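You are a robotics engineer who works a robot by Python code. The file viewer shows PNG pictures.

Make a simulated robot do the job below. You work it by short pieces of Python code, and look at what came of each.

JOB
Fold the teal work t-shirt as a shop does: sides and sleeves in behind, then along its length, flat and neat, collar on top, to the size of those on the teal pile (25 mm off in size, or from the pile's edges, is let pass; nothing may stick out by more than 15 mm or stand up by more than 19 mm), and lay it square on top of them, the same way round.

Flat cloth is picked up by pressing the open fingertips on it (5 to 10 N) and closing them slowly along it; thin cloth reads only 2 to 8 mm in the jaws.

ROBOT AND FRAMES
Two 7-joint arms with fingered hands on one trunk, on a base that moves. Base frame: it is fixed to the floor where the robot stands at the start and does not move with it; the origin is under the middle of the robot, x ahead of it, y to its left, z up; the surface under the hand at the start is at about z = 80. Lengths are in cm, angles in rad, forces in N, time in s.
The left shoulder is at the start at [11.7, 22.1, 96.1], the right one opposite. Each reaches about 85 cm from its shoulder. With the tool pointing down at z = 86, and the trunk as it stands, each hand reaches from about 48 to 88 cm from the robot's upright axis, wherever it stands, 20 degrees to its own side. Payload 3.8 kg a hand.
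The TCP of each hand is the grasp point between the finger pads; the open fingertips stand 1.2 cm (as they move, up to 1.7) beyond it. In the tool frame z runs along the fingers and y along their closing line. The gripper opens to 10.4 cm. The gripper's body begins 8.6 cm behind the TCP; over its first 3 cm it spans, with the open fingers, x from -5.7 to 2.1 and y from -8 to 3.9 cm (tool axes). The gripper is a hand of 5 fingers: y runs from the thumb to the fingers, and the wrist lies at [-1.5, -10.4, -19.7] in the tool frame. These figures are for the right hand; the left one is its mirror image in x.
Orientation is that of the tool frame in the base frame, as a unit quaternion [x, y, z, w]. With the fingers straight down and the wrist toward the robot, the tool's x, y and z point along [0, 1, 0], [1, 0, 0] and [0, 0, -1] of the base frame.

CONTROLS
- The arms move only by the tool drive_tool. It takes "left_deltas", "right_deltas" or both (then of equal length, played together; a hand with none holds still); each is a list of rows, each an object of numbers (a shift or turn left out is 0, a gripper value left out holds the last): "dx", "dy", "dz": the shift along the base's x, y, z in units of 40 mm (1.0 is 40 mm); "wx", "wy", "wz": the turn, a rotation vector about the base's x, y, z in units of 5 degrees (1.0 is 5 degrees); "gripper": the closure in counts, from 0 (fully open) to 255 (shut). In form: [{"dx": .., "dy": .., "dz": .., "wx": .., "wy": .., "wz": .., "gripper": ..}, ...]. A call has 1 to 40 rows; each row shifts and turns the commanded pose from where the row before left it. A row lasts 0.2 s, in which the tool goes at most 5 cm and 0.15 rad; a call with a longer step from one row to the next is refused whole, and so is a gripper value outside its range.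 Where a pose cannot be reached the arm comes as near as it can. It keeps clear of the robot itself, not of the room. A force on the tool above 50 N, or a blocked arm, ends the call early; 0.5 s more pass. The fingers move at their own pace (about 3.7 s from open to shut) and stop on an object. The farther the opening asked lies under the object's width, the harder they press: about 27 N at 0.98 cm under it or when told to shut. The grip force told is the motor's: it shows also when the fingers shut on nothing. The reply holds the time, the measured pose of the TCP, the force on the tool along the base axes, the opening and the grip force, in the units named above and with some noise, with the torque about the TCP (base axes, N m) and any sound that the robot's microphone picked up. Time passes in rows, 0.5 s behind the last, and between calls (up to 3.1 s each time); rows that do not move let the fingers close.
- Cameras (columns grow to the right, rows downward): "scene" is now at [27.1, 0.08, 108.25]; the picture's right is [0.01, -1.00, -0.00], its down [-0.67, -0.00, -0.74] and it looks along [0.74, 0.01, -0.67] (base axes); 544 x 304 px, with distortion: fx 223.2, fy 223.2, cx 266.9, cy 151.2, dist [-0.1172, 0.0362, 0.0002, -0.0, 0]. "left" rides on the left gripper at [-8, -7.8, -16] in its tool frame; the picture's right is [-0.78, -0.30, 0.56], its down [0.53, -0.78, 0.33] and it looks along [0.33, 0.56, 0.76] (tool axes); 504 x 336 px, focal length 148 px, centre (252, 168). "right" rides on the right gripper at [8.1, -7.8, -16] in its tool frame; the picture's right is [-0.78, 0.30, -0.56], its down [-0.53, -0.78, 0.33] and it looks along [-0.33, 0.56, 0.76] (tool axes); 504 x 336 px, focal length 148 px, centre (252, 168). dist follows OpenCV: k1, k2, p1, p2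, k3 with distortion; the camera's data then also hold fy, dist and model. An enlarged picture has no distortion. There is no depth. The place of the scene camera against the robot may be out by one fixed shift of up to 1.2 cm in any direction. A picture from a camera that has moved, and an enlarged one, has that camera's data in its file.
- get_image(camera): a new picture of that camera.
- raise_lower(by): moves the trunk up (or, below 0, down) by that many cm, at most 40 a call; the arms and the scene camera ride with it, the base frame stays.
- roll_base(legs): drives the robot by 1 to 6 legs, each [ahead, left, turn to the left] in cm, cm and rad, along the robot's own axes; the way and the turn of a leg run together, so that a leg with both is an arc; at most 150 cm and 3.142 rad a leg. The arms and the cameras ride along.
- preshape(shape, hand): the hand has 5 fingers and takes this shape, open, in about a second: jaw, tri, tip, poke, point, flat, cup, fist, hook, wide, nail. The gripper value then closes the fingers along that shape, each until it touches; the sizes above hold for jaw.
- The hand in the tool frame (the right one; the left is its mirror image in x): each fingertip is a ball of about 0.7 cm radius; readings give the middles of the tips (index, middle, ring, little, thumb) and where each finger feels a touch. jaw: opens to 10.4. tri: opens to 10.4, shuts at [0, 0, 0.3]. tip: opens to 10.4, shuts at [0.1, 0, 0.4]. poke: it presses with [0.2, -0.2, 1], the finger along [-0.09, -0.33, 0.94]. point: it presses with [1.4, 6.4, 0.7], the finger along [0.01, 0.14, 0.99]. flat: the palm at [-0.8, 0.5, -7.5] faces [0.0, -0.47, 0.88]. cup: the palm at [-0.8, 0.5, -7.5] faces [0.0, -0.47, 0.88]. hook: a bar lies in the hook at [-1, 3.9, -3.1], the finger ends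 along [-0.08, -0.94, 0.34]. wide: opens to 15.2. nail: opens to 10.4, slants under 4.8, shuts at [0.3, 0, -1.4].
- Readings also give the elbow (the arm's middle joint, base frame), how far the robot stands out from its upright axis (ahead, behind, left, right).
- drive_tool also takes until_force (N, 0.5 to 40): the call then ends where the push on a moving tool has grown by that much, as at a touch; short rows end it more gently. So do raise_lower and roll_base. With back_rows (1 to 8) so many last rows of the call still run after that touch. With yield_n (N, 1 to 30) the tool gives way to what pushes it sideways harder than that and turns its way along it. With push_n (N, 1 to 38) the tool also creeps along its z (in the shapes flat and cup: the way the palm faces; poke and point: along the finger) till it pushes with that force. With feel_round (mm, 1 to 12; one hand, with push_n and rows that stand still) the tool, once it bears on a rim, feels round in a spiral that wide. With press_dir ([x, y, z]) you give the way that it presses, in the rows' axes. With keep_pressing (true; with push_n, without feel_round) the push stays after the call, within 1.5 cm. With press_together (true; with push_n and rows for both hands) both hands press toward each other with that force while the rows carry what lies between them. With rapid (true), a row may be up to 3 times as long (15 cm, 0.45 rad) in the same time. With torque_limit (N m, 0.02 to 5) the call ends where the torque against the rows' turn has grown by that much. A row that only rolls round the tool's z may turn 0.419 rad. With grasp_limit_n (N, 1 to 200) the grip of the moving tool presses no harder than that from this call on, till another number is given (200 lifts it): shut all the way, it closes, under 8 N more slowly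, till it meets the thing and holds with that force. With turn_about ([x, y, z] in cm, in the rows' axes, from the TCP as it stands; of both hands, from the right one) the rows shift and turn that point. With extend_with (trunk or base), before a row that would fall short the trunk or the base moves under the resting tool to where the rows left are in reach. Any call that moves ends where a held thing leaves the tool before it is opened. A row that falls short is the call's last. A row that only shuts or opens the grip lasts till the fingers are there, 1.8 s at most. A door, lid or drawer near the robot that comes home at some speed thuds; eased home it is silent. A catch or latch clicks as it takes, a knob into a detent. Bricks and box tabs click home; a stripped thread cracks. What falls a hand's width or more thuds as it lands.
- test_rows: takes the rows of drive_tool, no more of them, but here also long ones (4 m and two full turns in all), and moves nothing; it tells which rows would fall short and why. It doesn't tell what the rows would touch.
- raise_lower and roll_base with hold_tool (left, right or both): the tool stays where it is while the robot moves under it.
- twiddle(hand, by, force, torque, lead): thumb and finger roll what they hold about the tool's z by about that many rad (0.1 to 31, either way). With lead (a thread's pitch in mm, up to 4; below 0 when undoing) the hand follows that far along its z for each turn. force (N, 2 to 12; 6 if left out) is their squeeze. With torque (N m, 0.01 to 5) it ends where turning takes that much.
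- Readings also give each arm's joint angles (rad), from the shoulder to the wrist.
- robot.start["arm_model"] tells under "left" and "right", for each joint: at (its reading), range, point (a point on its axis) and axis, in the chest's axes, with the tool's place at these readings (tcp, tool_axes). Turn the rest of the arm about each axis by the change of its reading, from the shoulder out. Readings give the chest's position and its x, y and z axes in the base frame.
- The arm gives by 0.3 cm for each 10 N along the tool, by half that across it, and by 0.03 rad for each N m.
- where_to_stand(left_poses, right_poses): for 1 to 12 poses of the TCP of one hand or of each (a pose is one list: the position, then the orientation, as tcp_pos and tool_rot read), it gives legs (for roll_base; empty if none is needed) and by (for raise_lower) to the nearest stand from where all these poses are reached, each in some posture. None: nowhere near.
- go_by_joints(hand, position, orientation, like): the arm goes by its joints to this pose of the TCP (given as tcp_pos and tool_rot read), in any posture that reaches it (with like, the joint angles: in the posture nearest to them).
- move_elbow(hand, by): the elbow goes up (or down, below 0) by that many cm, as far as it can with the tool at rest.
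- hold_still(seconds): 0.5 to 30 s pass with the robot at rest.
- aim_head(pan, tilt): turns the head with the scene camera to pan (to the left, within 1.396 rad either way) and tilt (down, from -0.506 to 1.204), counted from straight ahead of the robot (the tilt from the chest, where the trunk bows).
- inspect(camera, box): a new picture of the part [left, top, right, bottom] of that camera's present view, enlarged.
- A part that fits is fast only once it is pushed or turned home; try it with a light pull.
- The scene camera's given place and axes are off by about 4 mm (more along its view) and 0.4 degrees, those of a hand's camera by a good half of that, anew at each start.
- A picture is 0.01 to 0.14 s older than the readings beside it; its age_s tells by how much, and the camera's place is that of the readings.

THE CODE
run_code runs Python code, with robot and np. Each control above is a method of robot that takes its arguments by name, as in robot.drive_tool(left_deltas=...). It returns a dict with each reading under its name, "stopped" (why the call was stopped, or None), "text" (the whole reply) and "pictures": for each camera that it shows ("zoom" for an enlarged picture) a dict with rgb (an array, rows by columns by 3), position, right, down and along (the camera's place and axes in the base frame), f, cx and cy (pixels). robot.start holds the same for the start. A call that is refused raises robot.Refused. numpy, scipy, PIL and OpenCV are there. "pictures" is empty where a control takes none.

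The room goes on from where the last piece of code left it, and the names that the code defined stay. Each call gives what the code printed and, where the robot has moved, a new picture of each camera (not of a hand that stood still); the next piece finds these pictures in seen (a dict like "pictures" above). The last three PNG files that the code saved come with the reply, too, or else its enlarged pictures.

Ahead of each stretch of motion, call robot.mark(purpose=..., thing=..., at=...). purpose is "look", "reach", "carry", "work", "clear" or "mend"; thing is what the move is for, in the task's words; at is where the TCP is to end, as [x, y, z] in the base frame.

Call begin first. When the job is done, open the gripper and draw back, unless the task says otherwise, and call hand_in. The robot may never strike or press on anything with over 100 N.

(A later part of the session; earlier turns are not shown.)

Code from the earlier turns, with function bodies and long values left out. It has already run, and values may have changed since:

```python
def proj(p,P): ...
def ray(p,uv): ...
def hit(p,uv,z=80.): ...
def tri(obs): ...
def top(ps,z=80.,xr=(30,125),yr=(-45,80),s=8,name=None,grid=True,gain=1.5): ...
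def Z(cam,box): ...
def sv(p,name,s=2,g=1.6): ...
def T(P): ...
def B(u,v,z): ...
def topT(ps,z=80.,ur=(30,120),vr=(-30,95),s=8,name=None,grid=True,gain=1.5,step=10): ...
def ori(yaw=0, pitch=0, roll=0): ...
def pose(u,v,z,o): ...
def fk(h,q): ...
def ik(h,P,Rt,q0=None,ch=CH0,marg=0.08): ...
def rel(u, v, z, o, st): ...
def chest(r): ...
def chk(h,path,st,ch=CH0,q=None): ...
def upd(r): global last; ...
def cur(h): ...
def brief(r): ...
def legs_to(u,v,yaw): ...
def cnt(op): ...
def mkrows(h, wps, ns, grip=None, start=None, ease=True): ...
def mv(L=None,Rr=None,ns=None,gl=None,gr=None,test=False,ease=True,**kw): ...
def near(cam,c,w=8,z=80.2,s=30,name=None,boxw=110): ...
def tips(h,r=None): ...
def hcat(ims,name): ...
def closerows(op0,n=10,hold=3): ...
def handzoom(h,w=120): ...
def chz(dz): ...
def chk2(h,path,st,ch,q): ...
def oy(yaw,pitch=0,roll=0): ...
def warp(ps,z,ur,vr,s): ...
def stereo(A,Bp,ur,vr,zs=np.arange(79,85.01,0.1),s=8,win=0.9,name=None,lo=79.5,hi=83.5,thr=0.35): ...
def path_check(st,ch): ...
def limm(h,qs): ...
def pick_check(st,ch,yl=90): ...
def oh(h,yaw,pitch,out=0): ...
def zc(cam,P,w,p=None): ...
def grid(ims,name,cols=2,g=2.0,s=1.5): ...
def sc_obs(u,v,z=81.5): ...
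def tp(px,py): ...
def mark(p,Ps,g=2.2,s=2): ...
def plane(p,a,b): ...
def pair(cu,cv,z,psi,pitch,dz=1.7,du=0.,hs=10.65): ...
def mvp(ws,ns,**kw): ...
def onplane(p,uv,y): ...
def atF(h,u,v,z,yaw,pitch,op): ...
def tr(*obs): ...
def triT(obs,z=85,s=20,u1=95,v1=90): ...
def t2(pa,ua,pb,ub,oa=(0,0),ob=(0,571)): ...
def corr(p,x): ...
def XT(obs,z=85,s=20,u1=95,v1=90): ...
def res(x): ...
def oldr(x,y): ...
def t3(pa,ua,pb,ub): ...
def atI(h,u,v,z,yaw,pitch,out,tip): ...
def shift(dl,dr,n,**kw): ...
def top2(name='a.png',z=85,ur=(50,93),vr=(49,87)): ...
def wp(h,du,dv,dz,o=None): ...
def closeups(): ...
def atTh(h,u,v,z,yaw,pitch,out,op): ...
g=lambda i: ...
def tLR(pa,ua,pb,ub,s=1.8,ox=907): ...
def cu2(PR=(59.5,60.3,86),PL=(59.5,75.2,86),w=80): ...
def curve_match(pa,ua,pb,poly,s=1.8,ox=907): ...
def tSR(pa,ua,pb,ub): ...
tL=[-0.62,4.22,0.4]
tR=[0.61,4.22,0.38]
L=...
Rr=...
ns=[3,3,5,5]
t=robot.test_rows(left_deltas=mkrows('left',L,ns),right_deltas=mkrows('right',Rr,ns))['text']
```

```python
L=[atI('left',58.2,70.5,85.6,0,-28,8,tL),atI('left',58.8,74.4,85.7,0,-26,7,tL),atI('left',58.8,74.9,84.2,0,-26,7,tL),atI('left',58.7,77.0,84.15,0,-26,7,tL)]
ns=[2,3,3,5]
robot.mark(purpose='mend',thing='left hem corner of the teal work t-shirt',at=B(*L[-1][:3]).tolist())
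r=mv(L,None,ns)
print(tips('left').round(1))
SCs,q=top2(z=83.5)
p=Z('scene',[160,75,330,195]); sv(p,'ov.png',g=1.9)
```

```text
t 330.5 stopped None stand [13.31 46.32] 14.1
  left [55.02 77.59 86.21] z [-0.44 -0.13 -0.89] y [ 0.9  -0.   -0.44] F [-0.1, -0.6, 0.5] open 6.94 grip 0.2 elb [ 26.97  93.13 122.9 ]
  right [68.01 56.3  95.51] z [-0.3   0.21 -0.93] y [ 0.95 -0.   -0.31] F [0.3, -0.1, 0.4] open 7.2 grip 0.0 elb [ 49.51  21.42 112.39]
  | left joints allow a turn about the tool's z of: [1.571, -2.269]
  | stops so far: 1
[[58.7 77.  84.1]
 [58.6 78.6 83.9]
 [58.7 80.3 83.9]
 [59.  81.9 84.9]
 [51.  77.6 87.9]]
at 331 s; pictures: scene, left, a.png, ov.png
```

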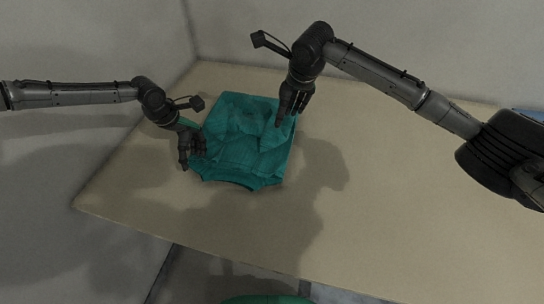

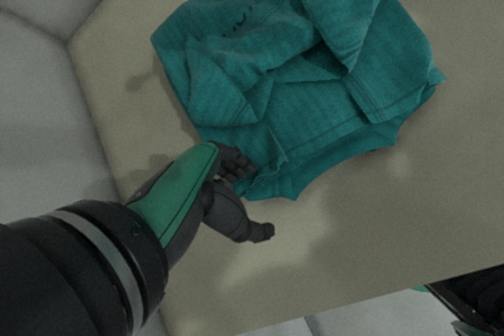

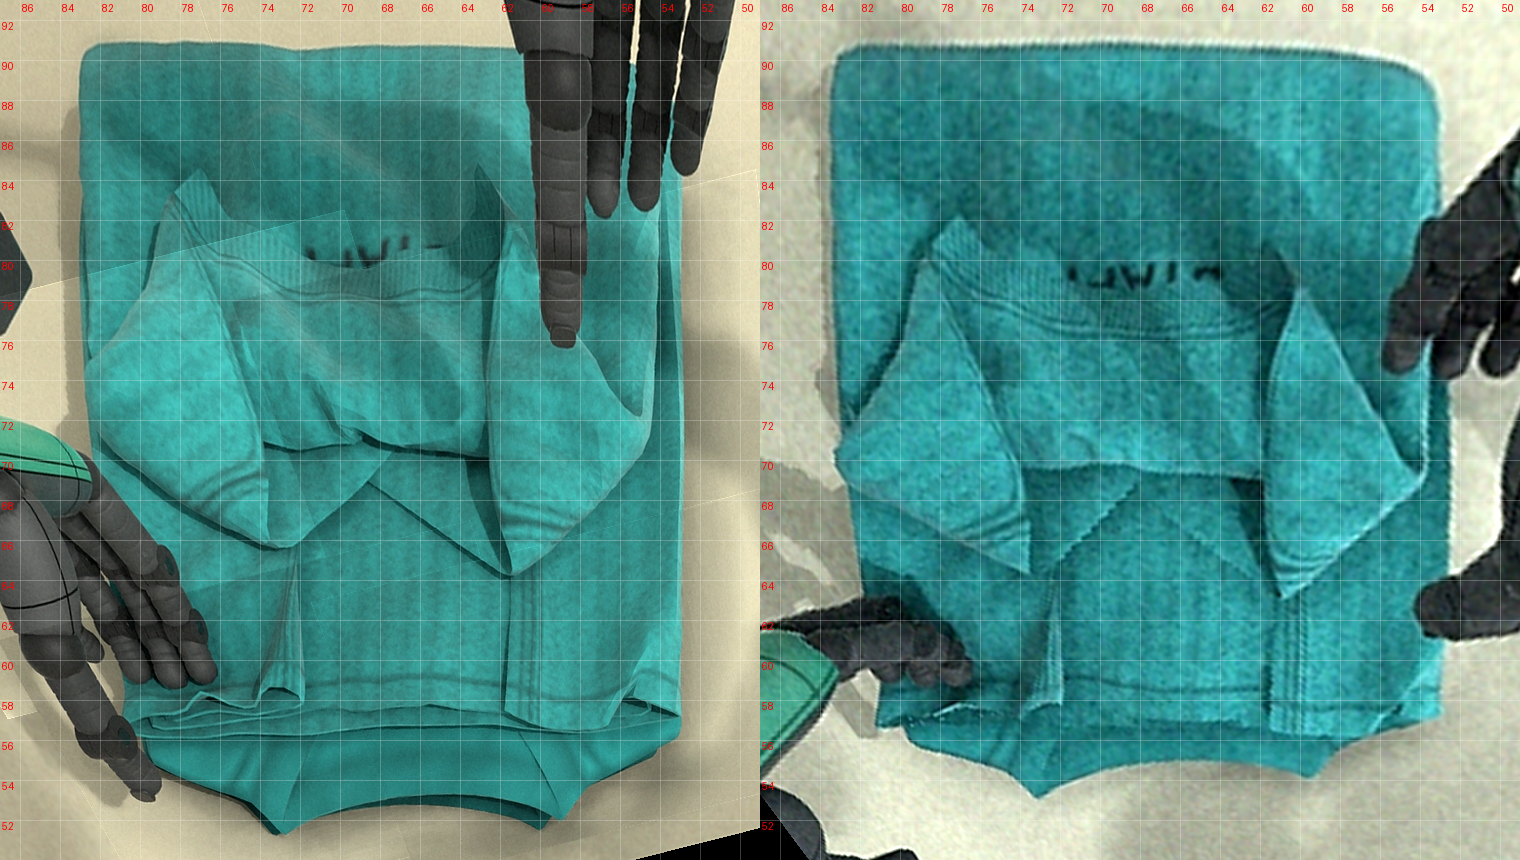

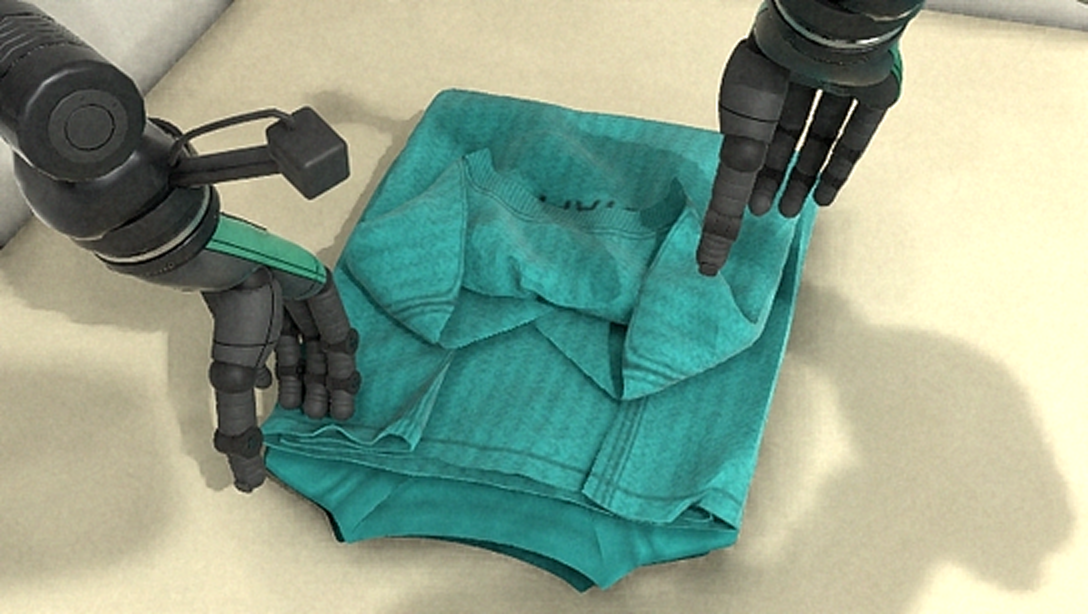

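```python
k=dict(z=83.5,u1=93,v1=87)
o=SCs[0]
for nm,(s_,r_) in {'Ltip':((201,170),(200,216)),'Rtip':((481,165),(508,240)),'Lseam':((176,192),(169,256)),'Rseam':((513,222),(542,286)),'Lcone':((268,545),(270,572)),'Rcone':((513,571),(524,597)),'Lfold':((100,440),(77,452)),'Rfold':((645,415),(665,470))}.items():
    print(nm,triT([(o,s_),(q,r_)],**k))
pr=robot.get_image(camera='right')['pictures']['right']
r1=zc('right',(79,61,87),60,pr); r2=zc('right',(79,76,87),60,pr); s1=zc('scene',(79,61,87),36); s2=zc('scene',(79,76,87),36)
grid([r2,r1,s2,s1],'a.png',cols=2,s=1.6,g=1.9)
```

```text
Ltip (array([80.3, 75.1, 87. ]), [0.07, 0.07])
Rtip (array([78.4, 61.5, 88.8]), [0.01, 0.01])
Lseam (array([78. , 75.7, 88.2]), [0.17, 0.17])
Rseam (array([76.8, 60.1, 88. ]), [0.12, 0.12])
Lcone (array([64.5, 72.8, 85.1]), [0.01, 0.01])
Rcone (array([63.3, 60.9, 85. ]), [0.09, 0.09])
Lfold (array([70.2, 81.7, 84.7]), [0.44, 0.44])
Rfold (array([69.2, 54.4, 86.7]), [0.05, 0.05])
at 331 s; pictures: a.png
```

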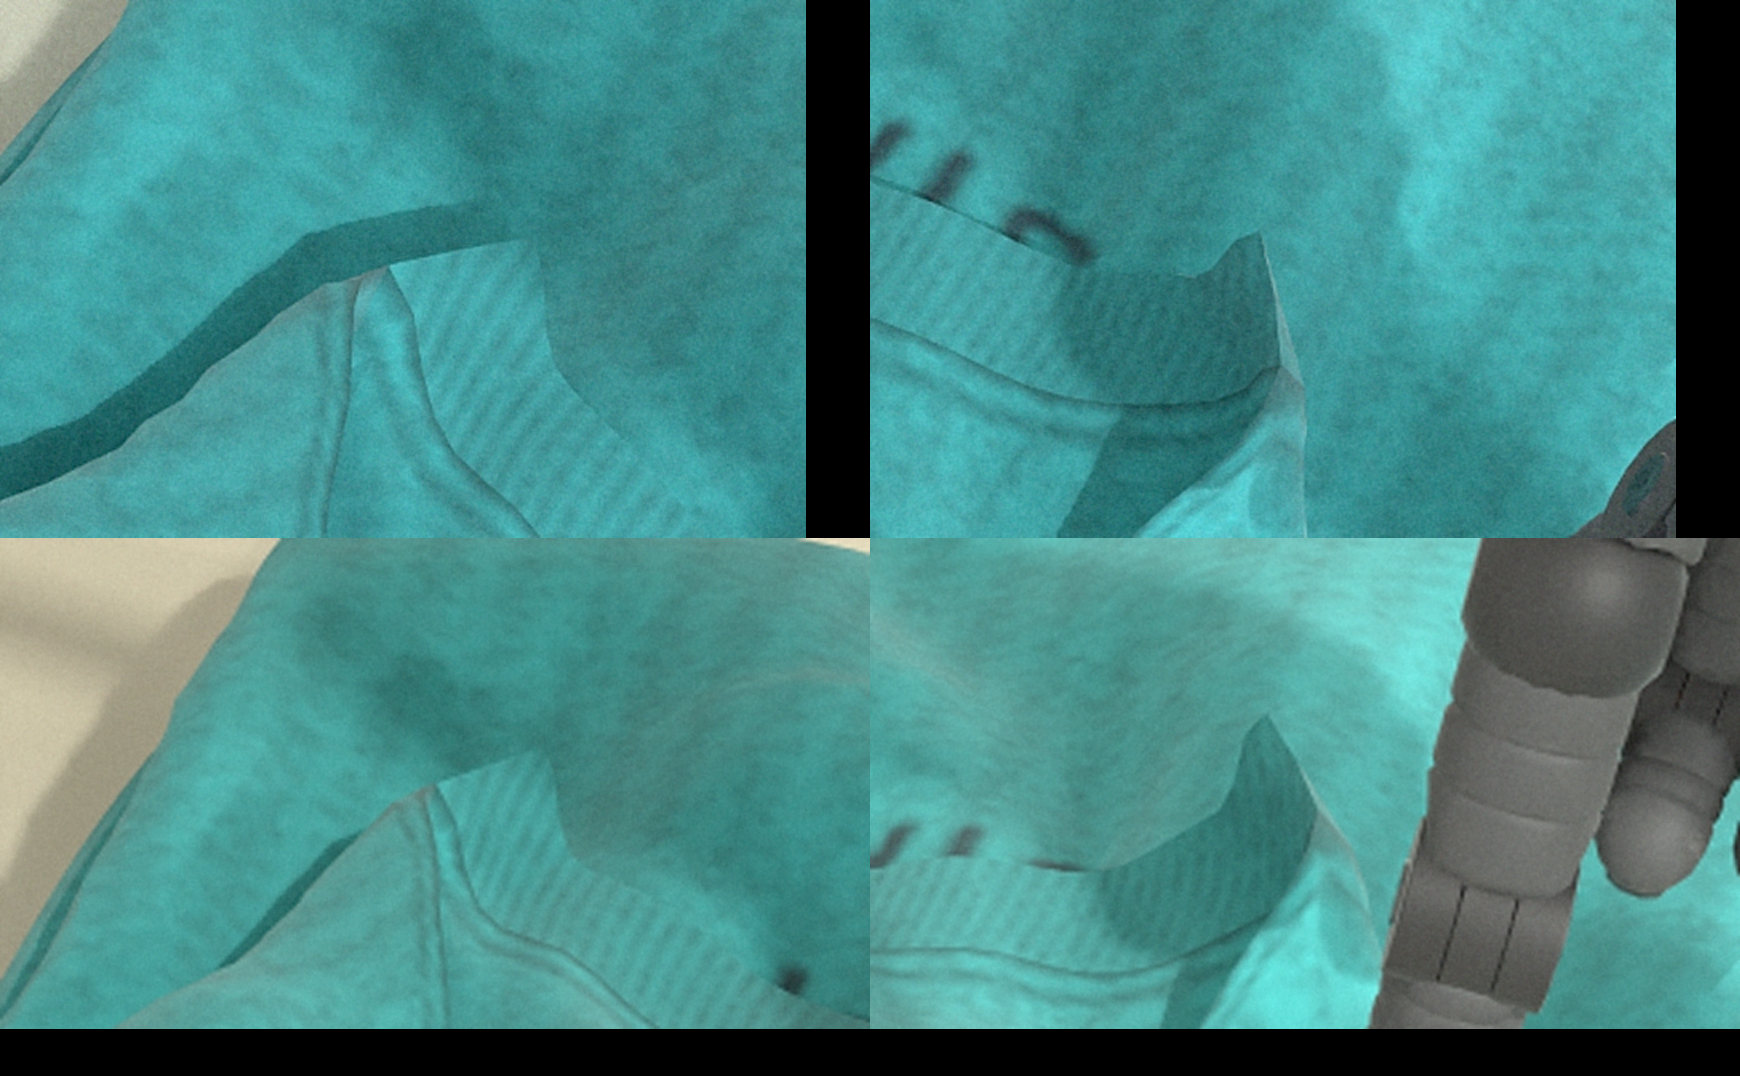

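```python
for n in ['G_sc','P_sc','J_sc','K_sc','L_sc','sc','qS']:
    v=globals()[n]; p_=v[0] if isinstance(v,list) else v; print(n,T(p_['position']).round(1))
OPn=4.6
def pregrasp(h,u,v,z,pitch,op): return atI(h,u,v,z,0,pitch,12,[0,(op+1.4)/2,0.4])
for pitch in (-4,-12,-22):
    L=[wp('left',0,0,3),pregrasp('left',76,75.3,94,pitch,OPn),pregrasp('left',82.3,75.3,86.0,pitch,OPn)]
    Rr=[wp('right',0,0,0),pregrasp('right',78,61,94,pitch-6,OPn),pregrasp('right',80.6,61,86.6,pitch-6,OPn)]
    print(pitch,[l for l in robot.test_rows(left_deltas=mkrows('left',L,[2,8,5]),right_deltas=mkrows('right',Rr,[2,8,5]))['text'].split('\n') if 'fingertips' not in l])
```

```text
G_sc [ 27.3  36.7 132.9]
P_sc [ 27.3  36.6 133. ]
J_sc [ 30.6  50.6 118.7]
K_sc [ 25.2  49.2 133.1]
L_sc [ 25.2  49.2 133.1]
sc [ 29.2  47.4 133.1]
qS [ 25.2  49.2 133.1]
-4 ['every row is in reach']
-12 ['left hand would fall short: row 13, 14, 15 (row 13: the arm is stretched; short by 0.7 cm and 0.0 rad; the last pose is in reach with the trunk moved by -5.0 cm; with extend_with the robot looks for a place from which the rows are in reach)']
-22 ['left hand would fall short: row 11, 12, 13, 14, 15 (row 11: the arm is stretched; short by 0.6 cm and 0.0 rad; the last pose is in reach with the trunk moved by -15.0 cm; with extend_with the robot looks for a place from which the rows are in reach)', 'right hand would fall short: row 12, 13, 14, 15 (row 12: the arm is stretched; short by 0.8 cm and 0.0 rad; the last pose is in reach with the trunk moved by -5.0 cm; with extend_with the robot looks for a place from which the rows are in reach)']
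at 331 s; pictures: scene
```

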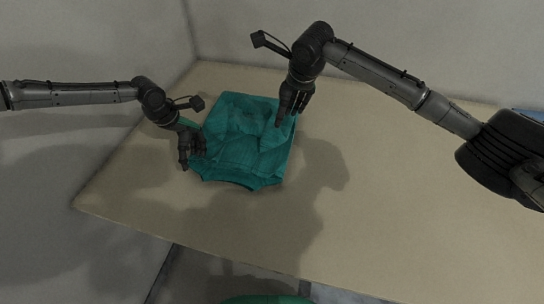

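```python
OL=9.4; OR_=7.0
L=[wp('left',0,0,3.0),pregrasp('left',72,76.5,93.5,-18,OL),pregrasp('left',81.5,75.3,90.5,-14,OL),pregrasp('left',82.0,75.1,86.35,-14,OL)]
Rr=[wp('right',0,0,0),pregrasp('right',76,58.5,94,-20,OR_),pregrasp('right',80.6,60.7,91,-20,OR_),pregrasp('right',81.0,61.1,86.8,-20,OR_)]
ns=[2,7,5,4]
t=robot.test_rows(left_deltas=mkrows('left',L,ns),right_deltas=mkrows('right',Rr,ns))['text']; print(t.split('\n')[0])
for a_,b_ in zip(L,Rr): print(np.linalg.norm(B(*a_[:3])+a_[3].apply([-8,-7.8,-16])-B(*b_[:3])-b_[3].apply([8.1,-7.8,-16])).round(1),a_[:3],b_[:3])
if t.startswith('every row'):
    robot.mark(purpose='reach',thing='collar tips of the teal work t-shirt',at=B(*L[-1][:3]).tolist())
    r=mv(L,Rr,ns,gl=lambda i: cnt(7) if i<2 else cnt(OL),gr=cnt(OR_))
    print(tips('left').round(1)); print(tips('right').round(1))
    p=Z('scene',[160,75,330,195]); sv(p,'ov.png',g=1.9)
    a1,a2,b1,b2=cu2((78.5,61,87.5),(79,75.3,87.3),w=90)
else: print(t)
```

```text
left hand would fall short: row 17 (row 17: the arm is stretched; short by 0.6 cm and 0.0 rad; the last pose is in reach with the trunk moved by -15.0 cm; with extend_with the robot looks for a place from which the rows are in reach)
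16.6 (np.float64(55.02), np.float64(77.59), np.float64(89.21)) (np.float64(68.01), np.float64(56.3), np.float64(95.51))
10.8 (np.float64(66.99), np.float64(76.58), np.float64(95.54)) (np.float64(72.19), np.float64(58.42), np.float64(95.8))
6.2 (np.float64(76.36), np.float64(75.38), np.float64(92.19)) (np.float64(76.79), np.float64(60.62), np.float64(92.8))
5.6 (np.float64(76.86), np.float64(75.18), np.float64(88.04)) (np.float64(77.19), np.float64(61.02), np.float64(88.6))
left hand would fall short: row 17 (row 17: the arm is stretched; short by 0.6 cm and 0.0 rad; the last pose is in reach with the trunk moved by -15.0 cm; with extend_with the robot looks for a place from which the rows are in reach)
left fingertips at the last pose, as now bent (base frame): [[96.3, 53.1, 86.7], [96.6, 54.7, 86.4], [97.1, 56.4, 86.3], [97.6, 58.0, 87.3], [88.5, 55.7, 88.8]]
right fingertips at the last pose, as now bent (base frame): [[93.5, 40.6, 86.9], [93.0, 39.0, 86.6], [92.6, 37.4, 86.7], [92.6, 35.6, 87.4], [85.5, 41.9, 89.8]]
at 331 s; pictures: scene
```

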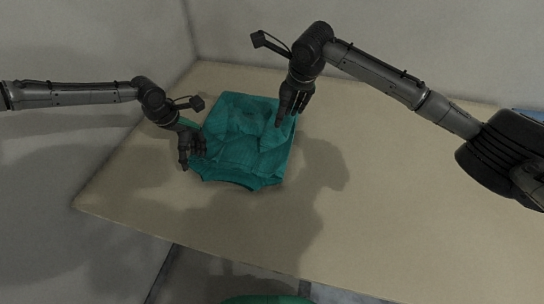

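```python
OL=10.2
L=[wp('left',0,0,3.0),pregrasp('left',72,76.5,93.5,-16,OL),pregrasp('left',81.4,75.3,90.5,-11,OL),pregrasp('left',81.9,75.1,86.35,-11,OL)]
t=robot.test_rows(left_deltas=mkrows('left',L,ns),right_deltas=mkrows('right',Rr,ns))['text']; print(t.split('\n')[0])
for a_,b_ in zip(L,Rr): print(np.linalg.norm(B(*a_[:3])+a_[3].apply([-8,-7.8,-16])-B(*b_[:3])-b_[3].apply([8.1,-7.8,-16])).round(1),a_[:3],b_[:3])
if t.startswith('every row'):
    robot.mark(purpose='reach',thing='collar tips of the teal work t-shirt',at=B(*L[-1][:3]).tolist())
    r=mv(L,Rr,ns,gl=lambda i: cnt(7) if i<2 else cnt(OL),gr=cnt(OR_))
    print(tips('left').round(1)); print(tips('right').round(1))
    p=Z('scene',[160,75,330,195]); sv(p,'ov.png',g=1.9)
    a1,a2,b1,b2=cu2((78.5,61,87.5),(79,75.3,87.3),w=90)
else: print(t)
```

```text
every row is in reach
16.6 (np.float64(55.02), np.float64(77.59), np.float64(89.21)) (np.float64(68.01), np.float64(56.3), np.float64(95.51))
11.5 (np.float64(66.53), np.float64(76.58), np.float64(95.47)) (np.float64(72.19), np.float64(58.42), np.float64(95.8))
7.0 (np.float64(75.78), np.float64(75.38), np.float64(91.99)) (np.float64(76.79), np.float64(60.62), np.float64(92.8))
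6.5 (np.float64(76.28), np.float64(75.18), np.float64(87.84)) (np.float64(77.19), np.float64(61.02), np.float64(88.6))
t 334.8 stopped None stand [13.31 46.32] 14.1
  left [76.31 75.23 87.89] z [-0.19 -0.2  -0.96] y [ 0.98 -0.   -0.19] F [0.0, 0.3, 0.2] open 9.7 grip 0.1 elb [ 37.77  79.79 116.58]
  right [77.17 61.03 88.61] z [-0.34  0.21 -0.92] y [ 0.94  0.01 -0.34] F [0.3, -0.1, 0.4] open 7.2 grip 0.1 elb [ 48.7   34.39 113.19]
  | left joints allow a turn about the tool's z of: [0.175, -0.698]
  | right joints allow a turn about the tool's z of: [0.175, -0.873]
  | stops so far: 1
[[81.8 74.5 86.5]
 [82.  76.2 86.1]
 [81.9 78.  86.2]
 [82.1 79.9 87.8]
 [70.6 75.2 88.8]]
[[81.1 61.7 86.9]
 [81.  60.1 86.6]
 [80.9 58.5 86.6]
 [81.3 56.7 87.4]
 [72.9 61.1 89.9]]
at 335 s; pictures: scene, right, left, ov.png, a.png, b.png
```

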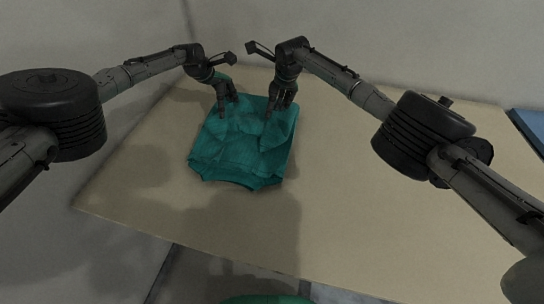

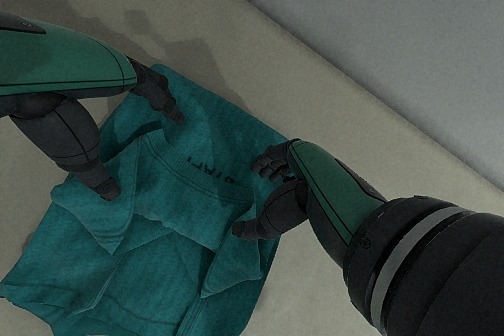

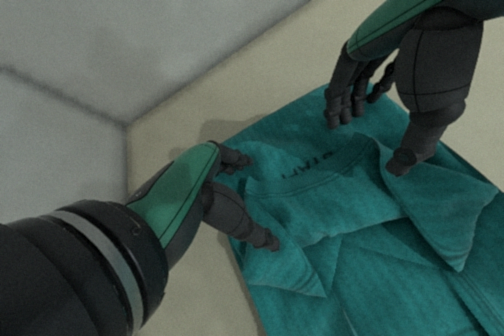

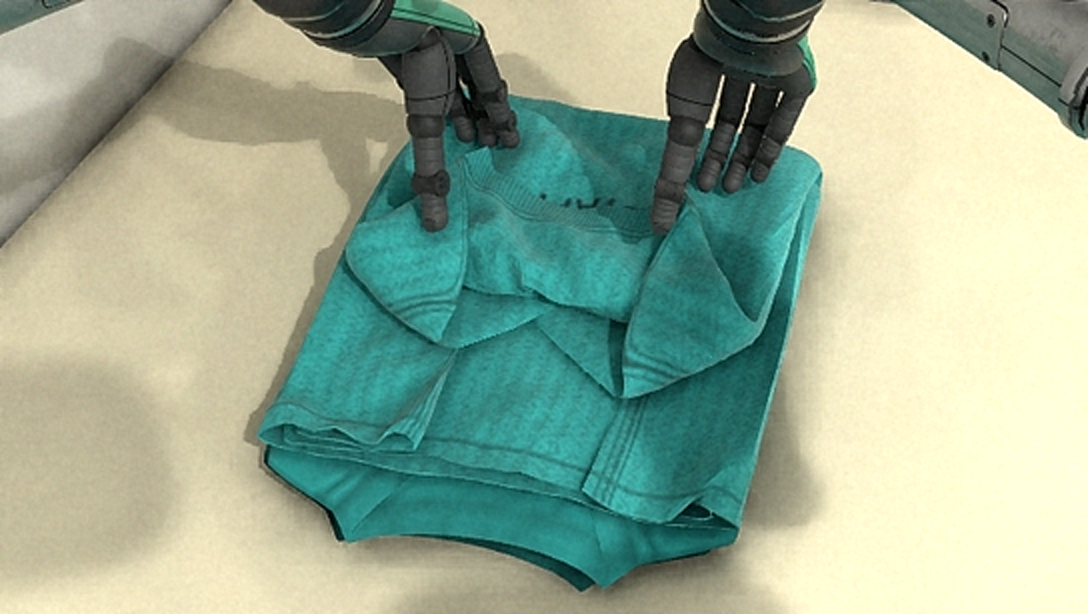

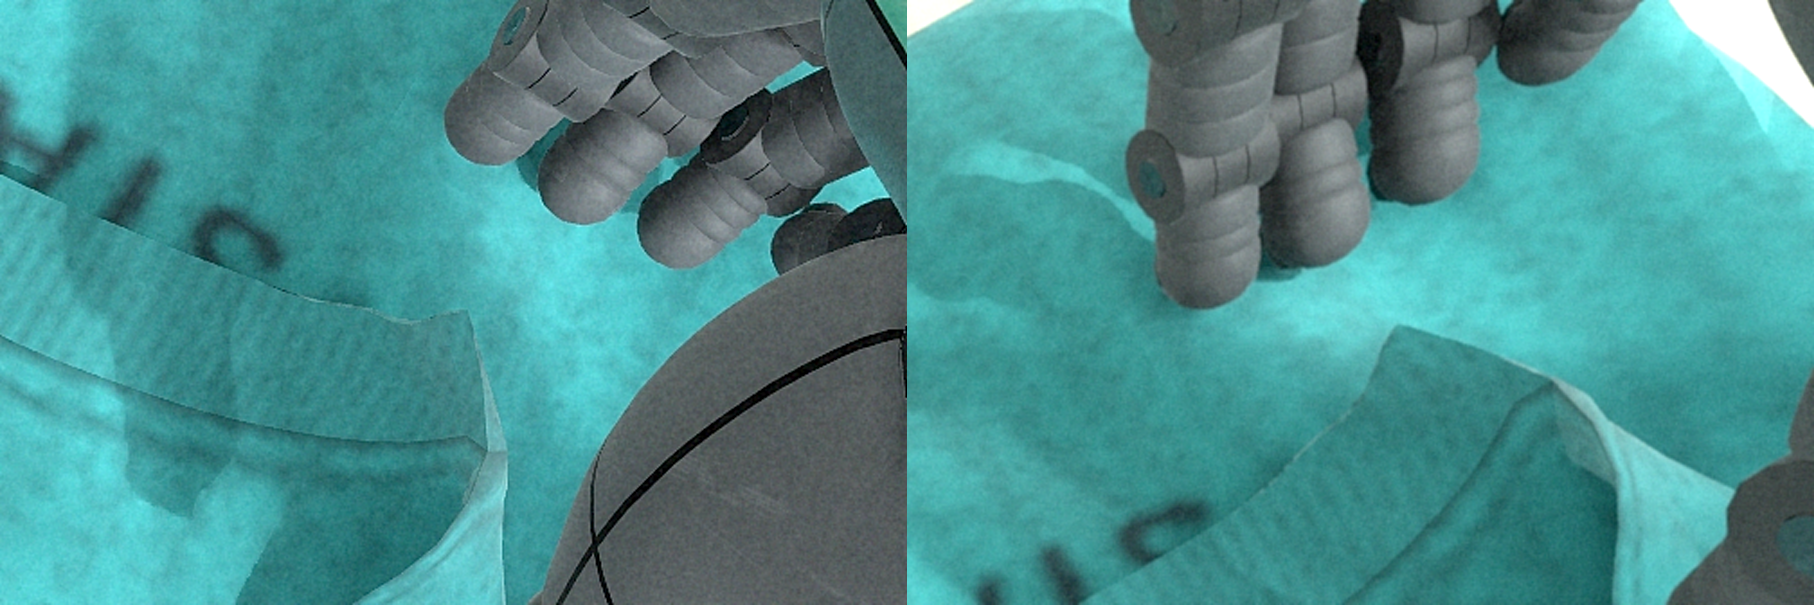

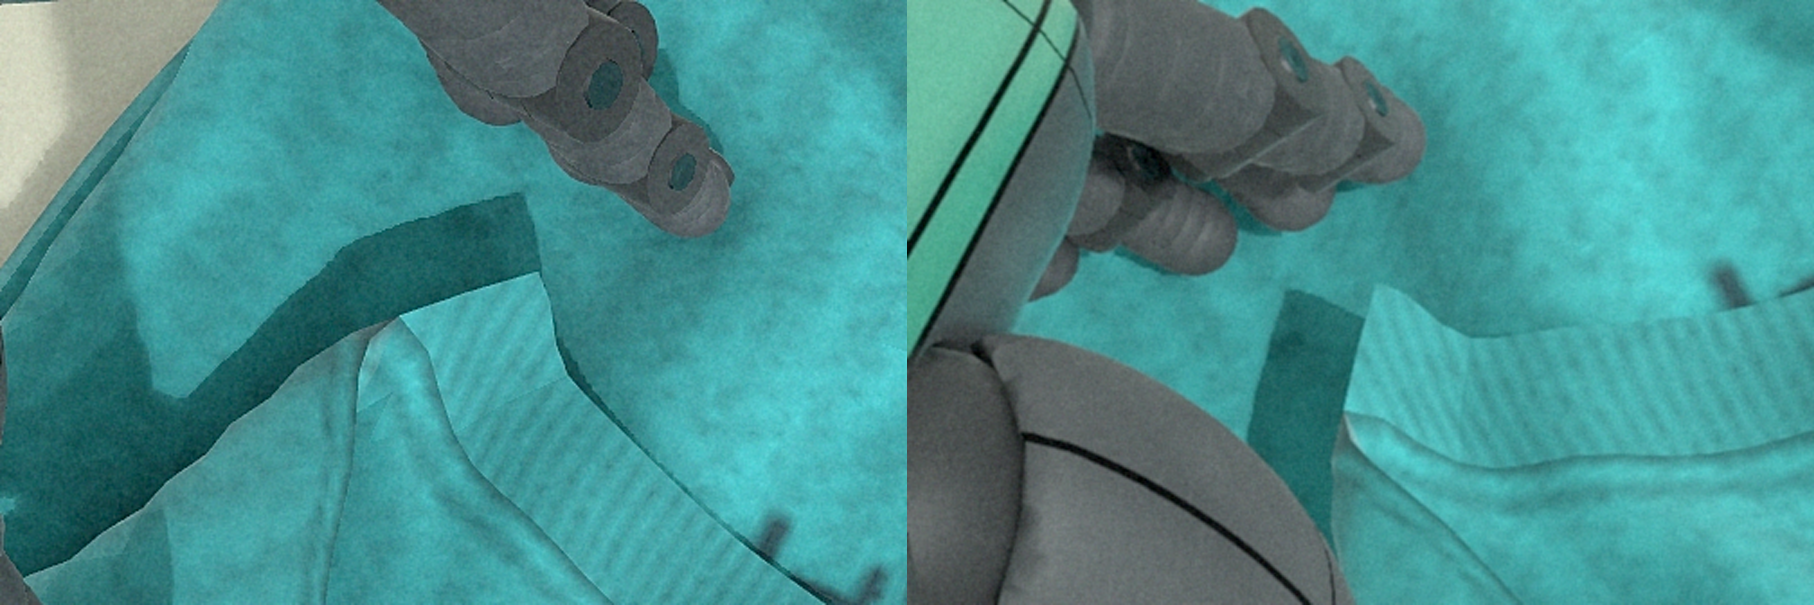

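```python
gsl=[float(x) for x in np.linspace(cnt(9.7),255,18)[1:]]+[255.]*2
gsr=[float(x) for x in np.linspace(cnt(7.2),255,18)[1:]]+[255.]*2
ol=cur('left')[1]; orr=cur('right')[1]
L=[(76.55,75.15,87.65,ol),(76.8,75.0,88.1,ol),(76.8,75.0,88.1,ol)]; Rr=[(77.1,61.1,88.0,orr),(77.0,61.2,88.05,orr),(77.0,61.2,88.05,orr)]
r=mv(L,Rr,[8,9,2],gl=lambda i:gsl[i],gr=lambda i:gsr[i],grasp_limit_n=14)
p=Z('scene',[160,75,330,195]); sv(p,'ov.png',g=1.9)
a1,a2,b1,b2=cu2((77,61,88),(77,75.3,88),w=80)
```

```text
t 339.2 stopped stopped in row 13 (left hand): the held thing left the tool; the commanded pose is now the measured one stand [13.31 46.32] 14.1
  left [76.72 74.97 87.92] z [-0.19 -0.2  -0.96] y [ 0.98 -0.   -0.19] F [-0.1, -0.2, -0.1] open 2.03 grip 0.0 elb [ 38.09  78.76 116.4 ]
  right [77.05 61.19 88.01] z [-0.34  0.21 -0.92] y [ 0.94  0.01 -0.34] F [0.4, 0.1, 0.5] open 1.51 grip 4.2 elb [ 48.53  34.69 113.01]
  | left joints allow a turn about the tool's z of: [0.0, -0.698]
  | right joints allow a turn about the tool's z of: [0.175, -0.873]
  | stops so far: 1
  | stopped in row 13 (left hand): the held thing left the tool; the commanded pose is now the measured one
at 339 s; pictures: scene, right, left, ov.png, a.png, b.png
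```

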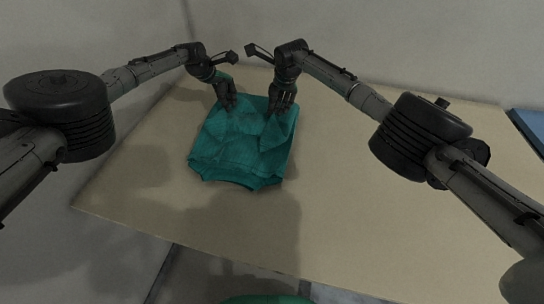

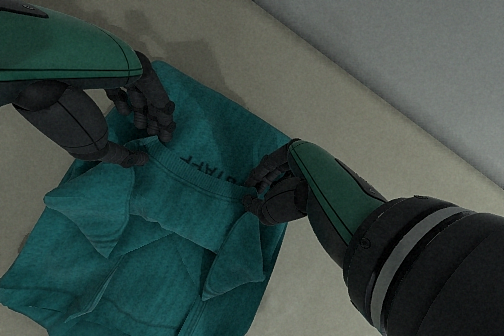

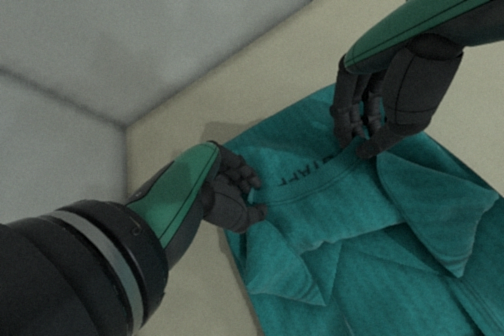

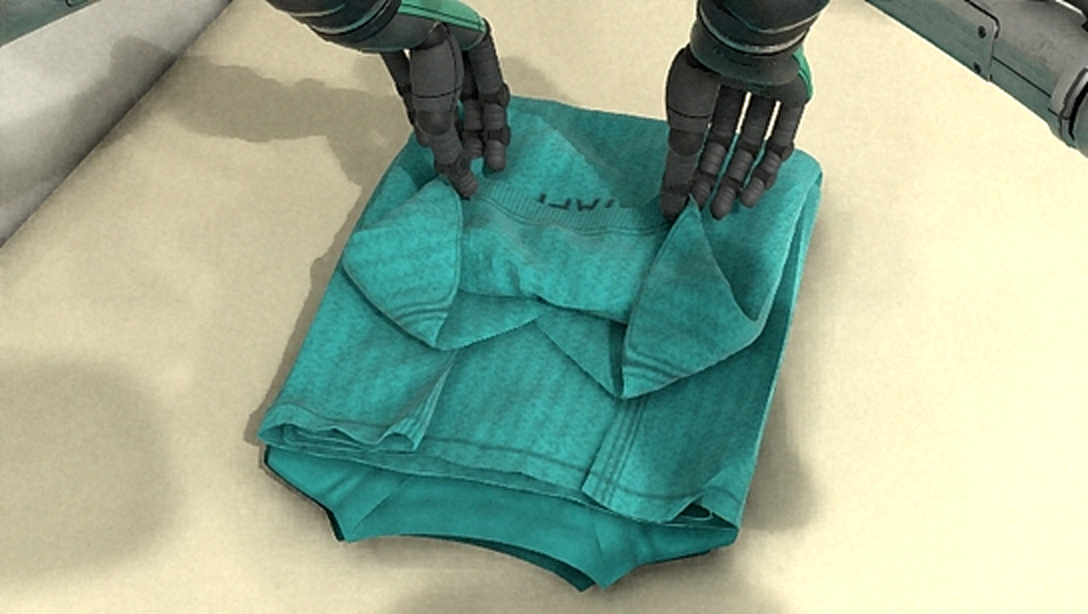

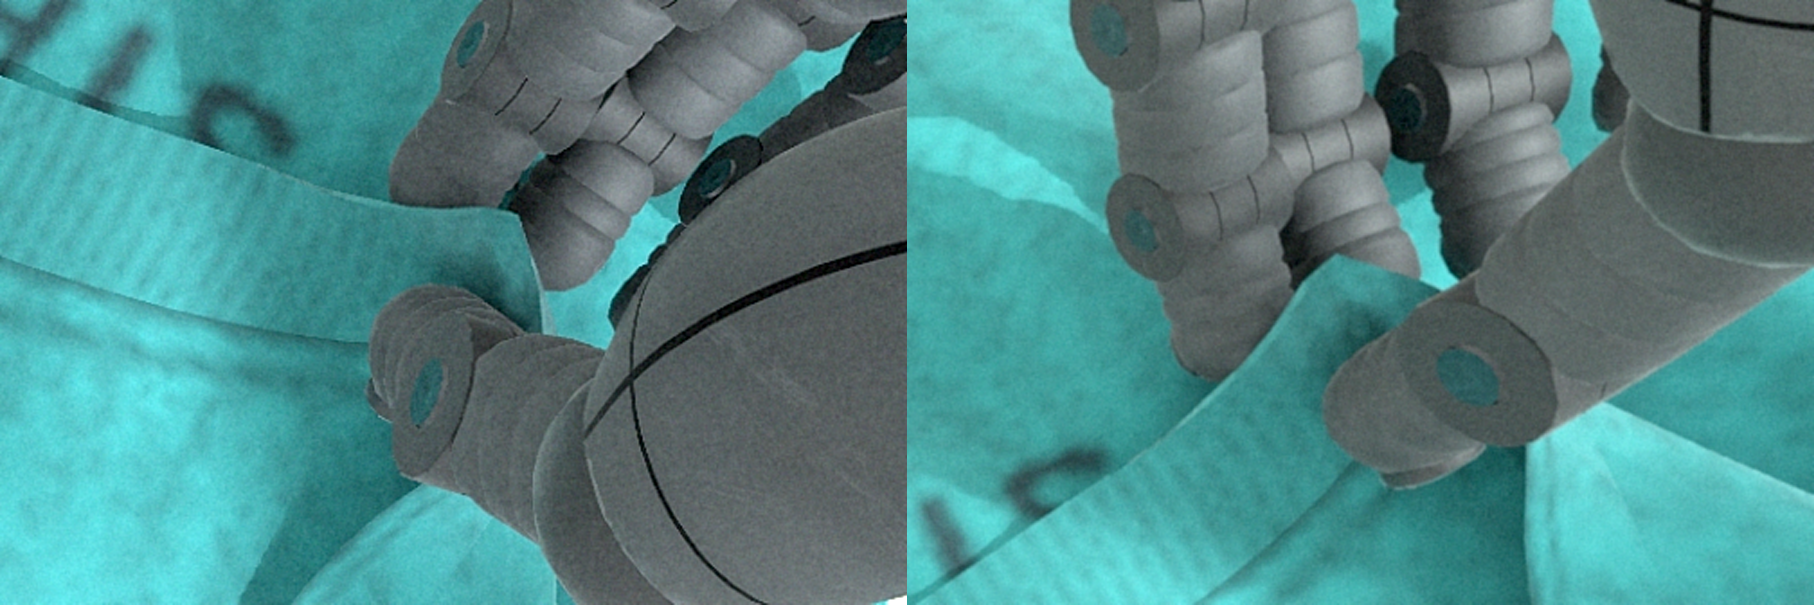

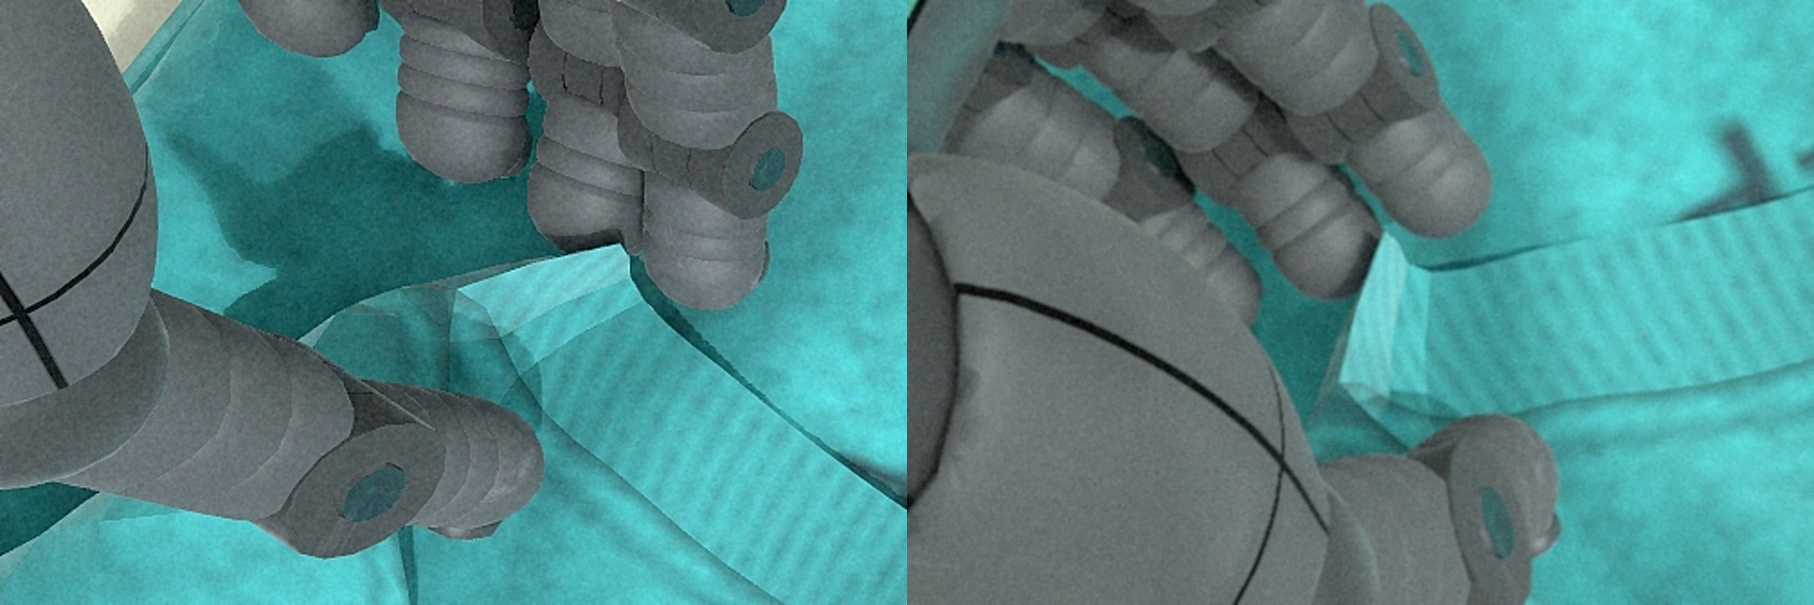

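```python
gsr=[float(x) for x in np.linspace(cnt(1.5),255,5)[1:]]+[255.]*2
r=upd(robot.drive_tool(right_deltas=[{'gripper':g} for g in gsr],left_deltas=[{'gripper':cnt(5.5)}]*len(gsr),grasp_limit_n=14)); brief(r)
if not r['stopped'] and r['right_finger_force']>8:
    robot.mark(purpose='work',thing='lift the collar of the teal work t-shirt',at=B(*wp('right',-1.5,0.6,6.0)[:3]).tolist())
    r=mv(None,[wp('right',-1.5,0.6,6.0,oh('right',0,-14,14))],[7])
print(tips('left').round(1))
p=Z('scene',[160,75,330,195]); sv(p,'ov.png',g=1.9)
a1,a2,b1,b2=cu2((76,62,93),(77.5,74.5,87.5),w=80)
```

```text
t 341.8 stopped None stand [13.31 46.32] 14.1
  left [76.72 74.97 87.91] z [-0.19 -0.2  -0.96] y [ 0.98 -0.   -0.19] F [-0.1, -0.2, -0.3] open 5.3 grip 0.2 elb [ 38.14  78.67 116.41]
  right [77.06 61.2  88.02] z [-0.34  0.21 -0.92] y [ 0.94  0.01 -0.34] F [0.5, 0.0, 0.2] open 0.57 grip 13.5 elb [ 48.53  34.69 113.01]
  | left_mean force: [-0.12, -0.08, -0.12]
  | right_mean force: [0.51, -0.01, 0.28]
  | left joints allow a turn about the tool's z of: [0.0, -0.698]
  | right joints allow a turn about the tool's z of: [0.175, -0.873]
  | stops so far: 1
t 343.6 stopped None stand [13.31 46.32] 14.1
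  left [76.71 74.96 87.91] z [-0.19 -0.2  -0.96] y [ 0.98 -0.   -0.19] F [-0.2, -0.2, -0.1] open 5.3 grip 0.0 elb [ 38.14  78.67 116.3 ]
  right [75.53 61.75 94.04] z [-0.24  0.24 -0.94] y [ 0.97 -0.01 -0.24] F [0.2, 0.1, 0.1] open 0.52 grip 13.9 elb [ 49.76  29.61 112.92]
  | right joints allow a turn about the tool's z of: [0.698, -1.396]
  | stops so far: 1
[[80.2 74.3 87. ]
 [80.  76.  86.7]
 [80.  77.6 86.6]
 [80.5 79.3 87.4]
 [73.3 74.8 88.3]]
at 344 s; pictures: scene, right, left, ov.png, a.png, b.png
```

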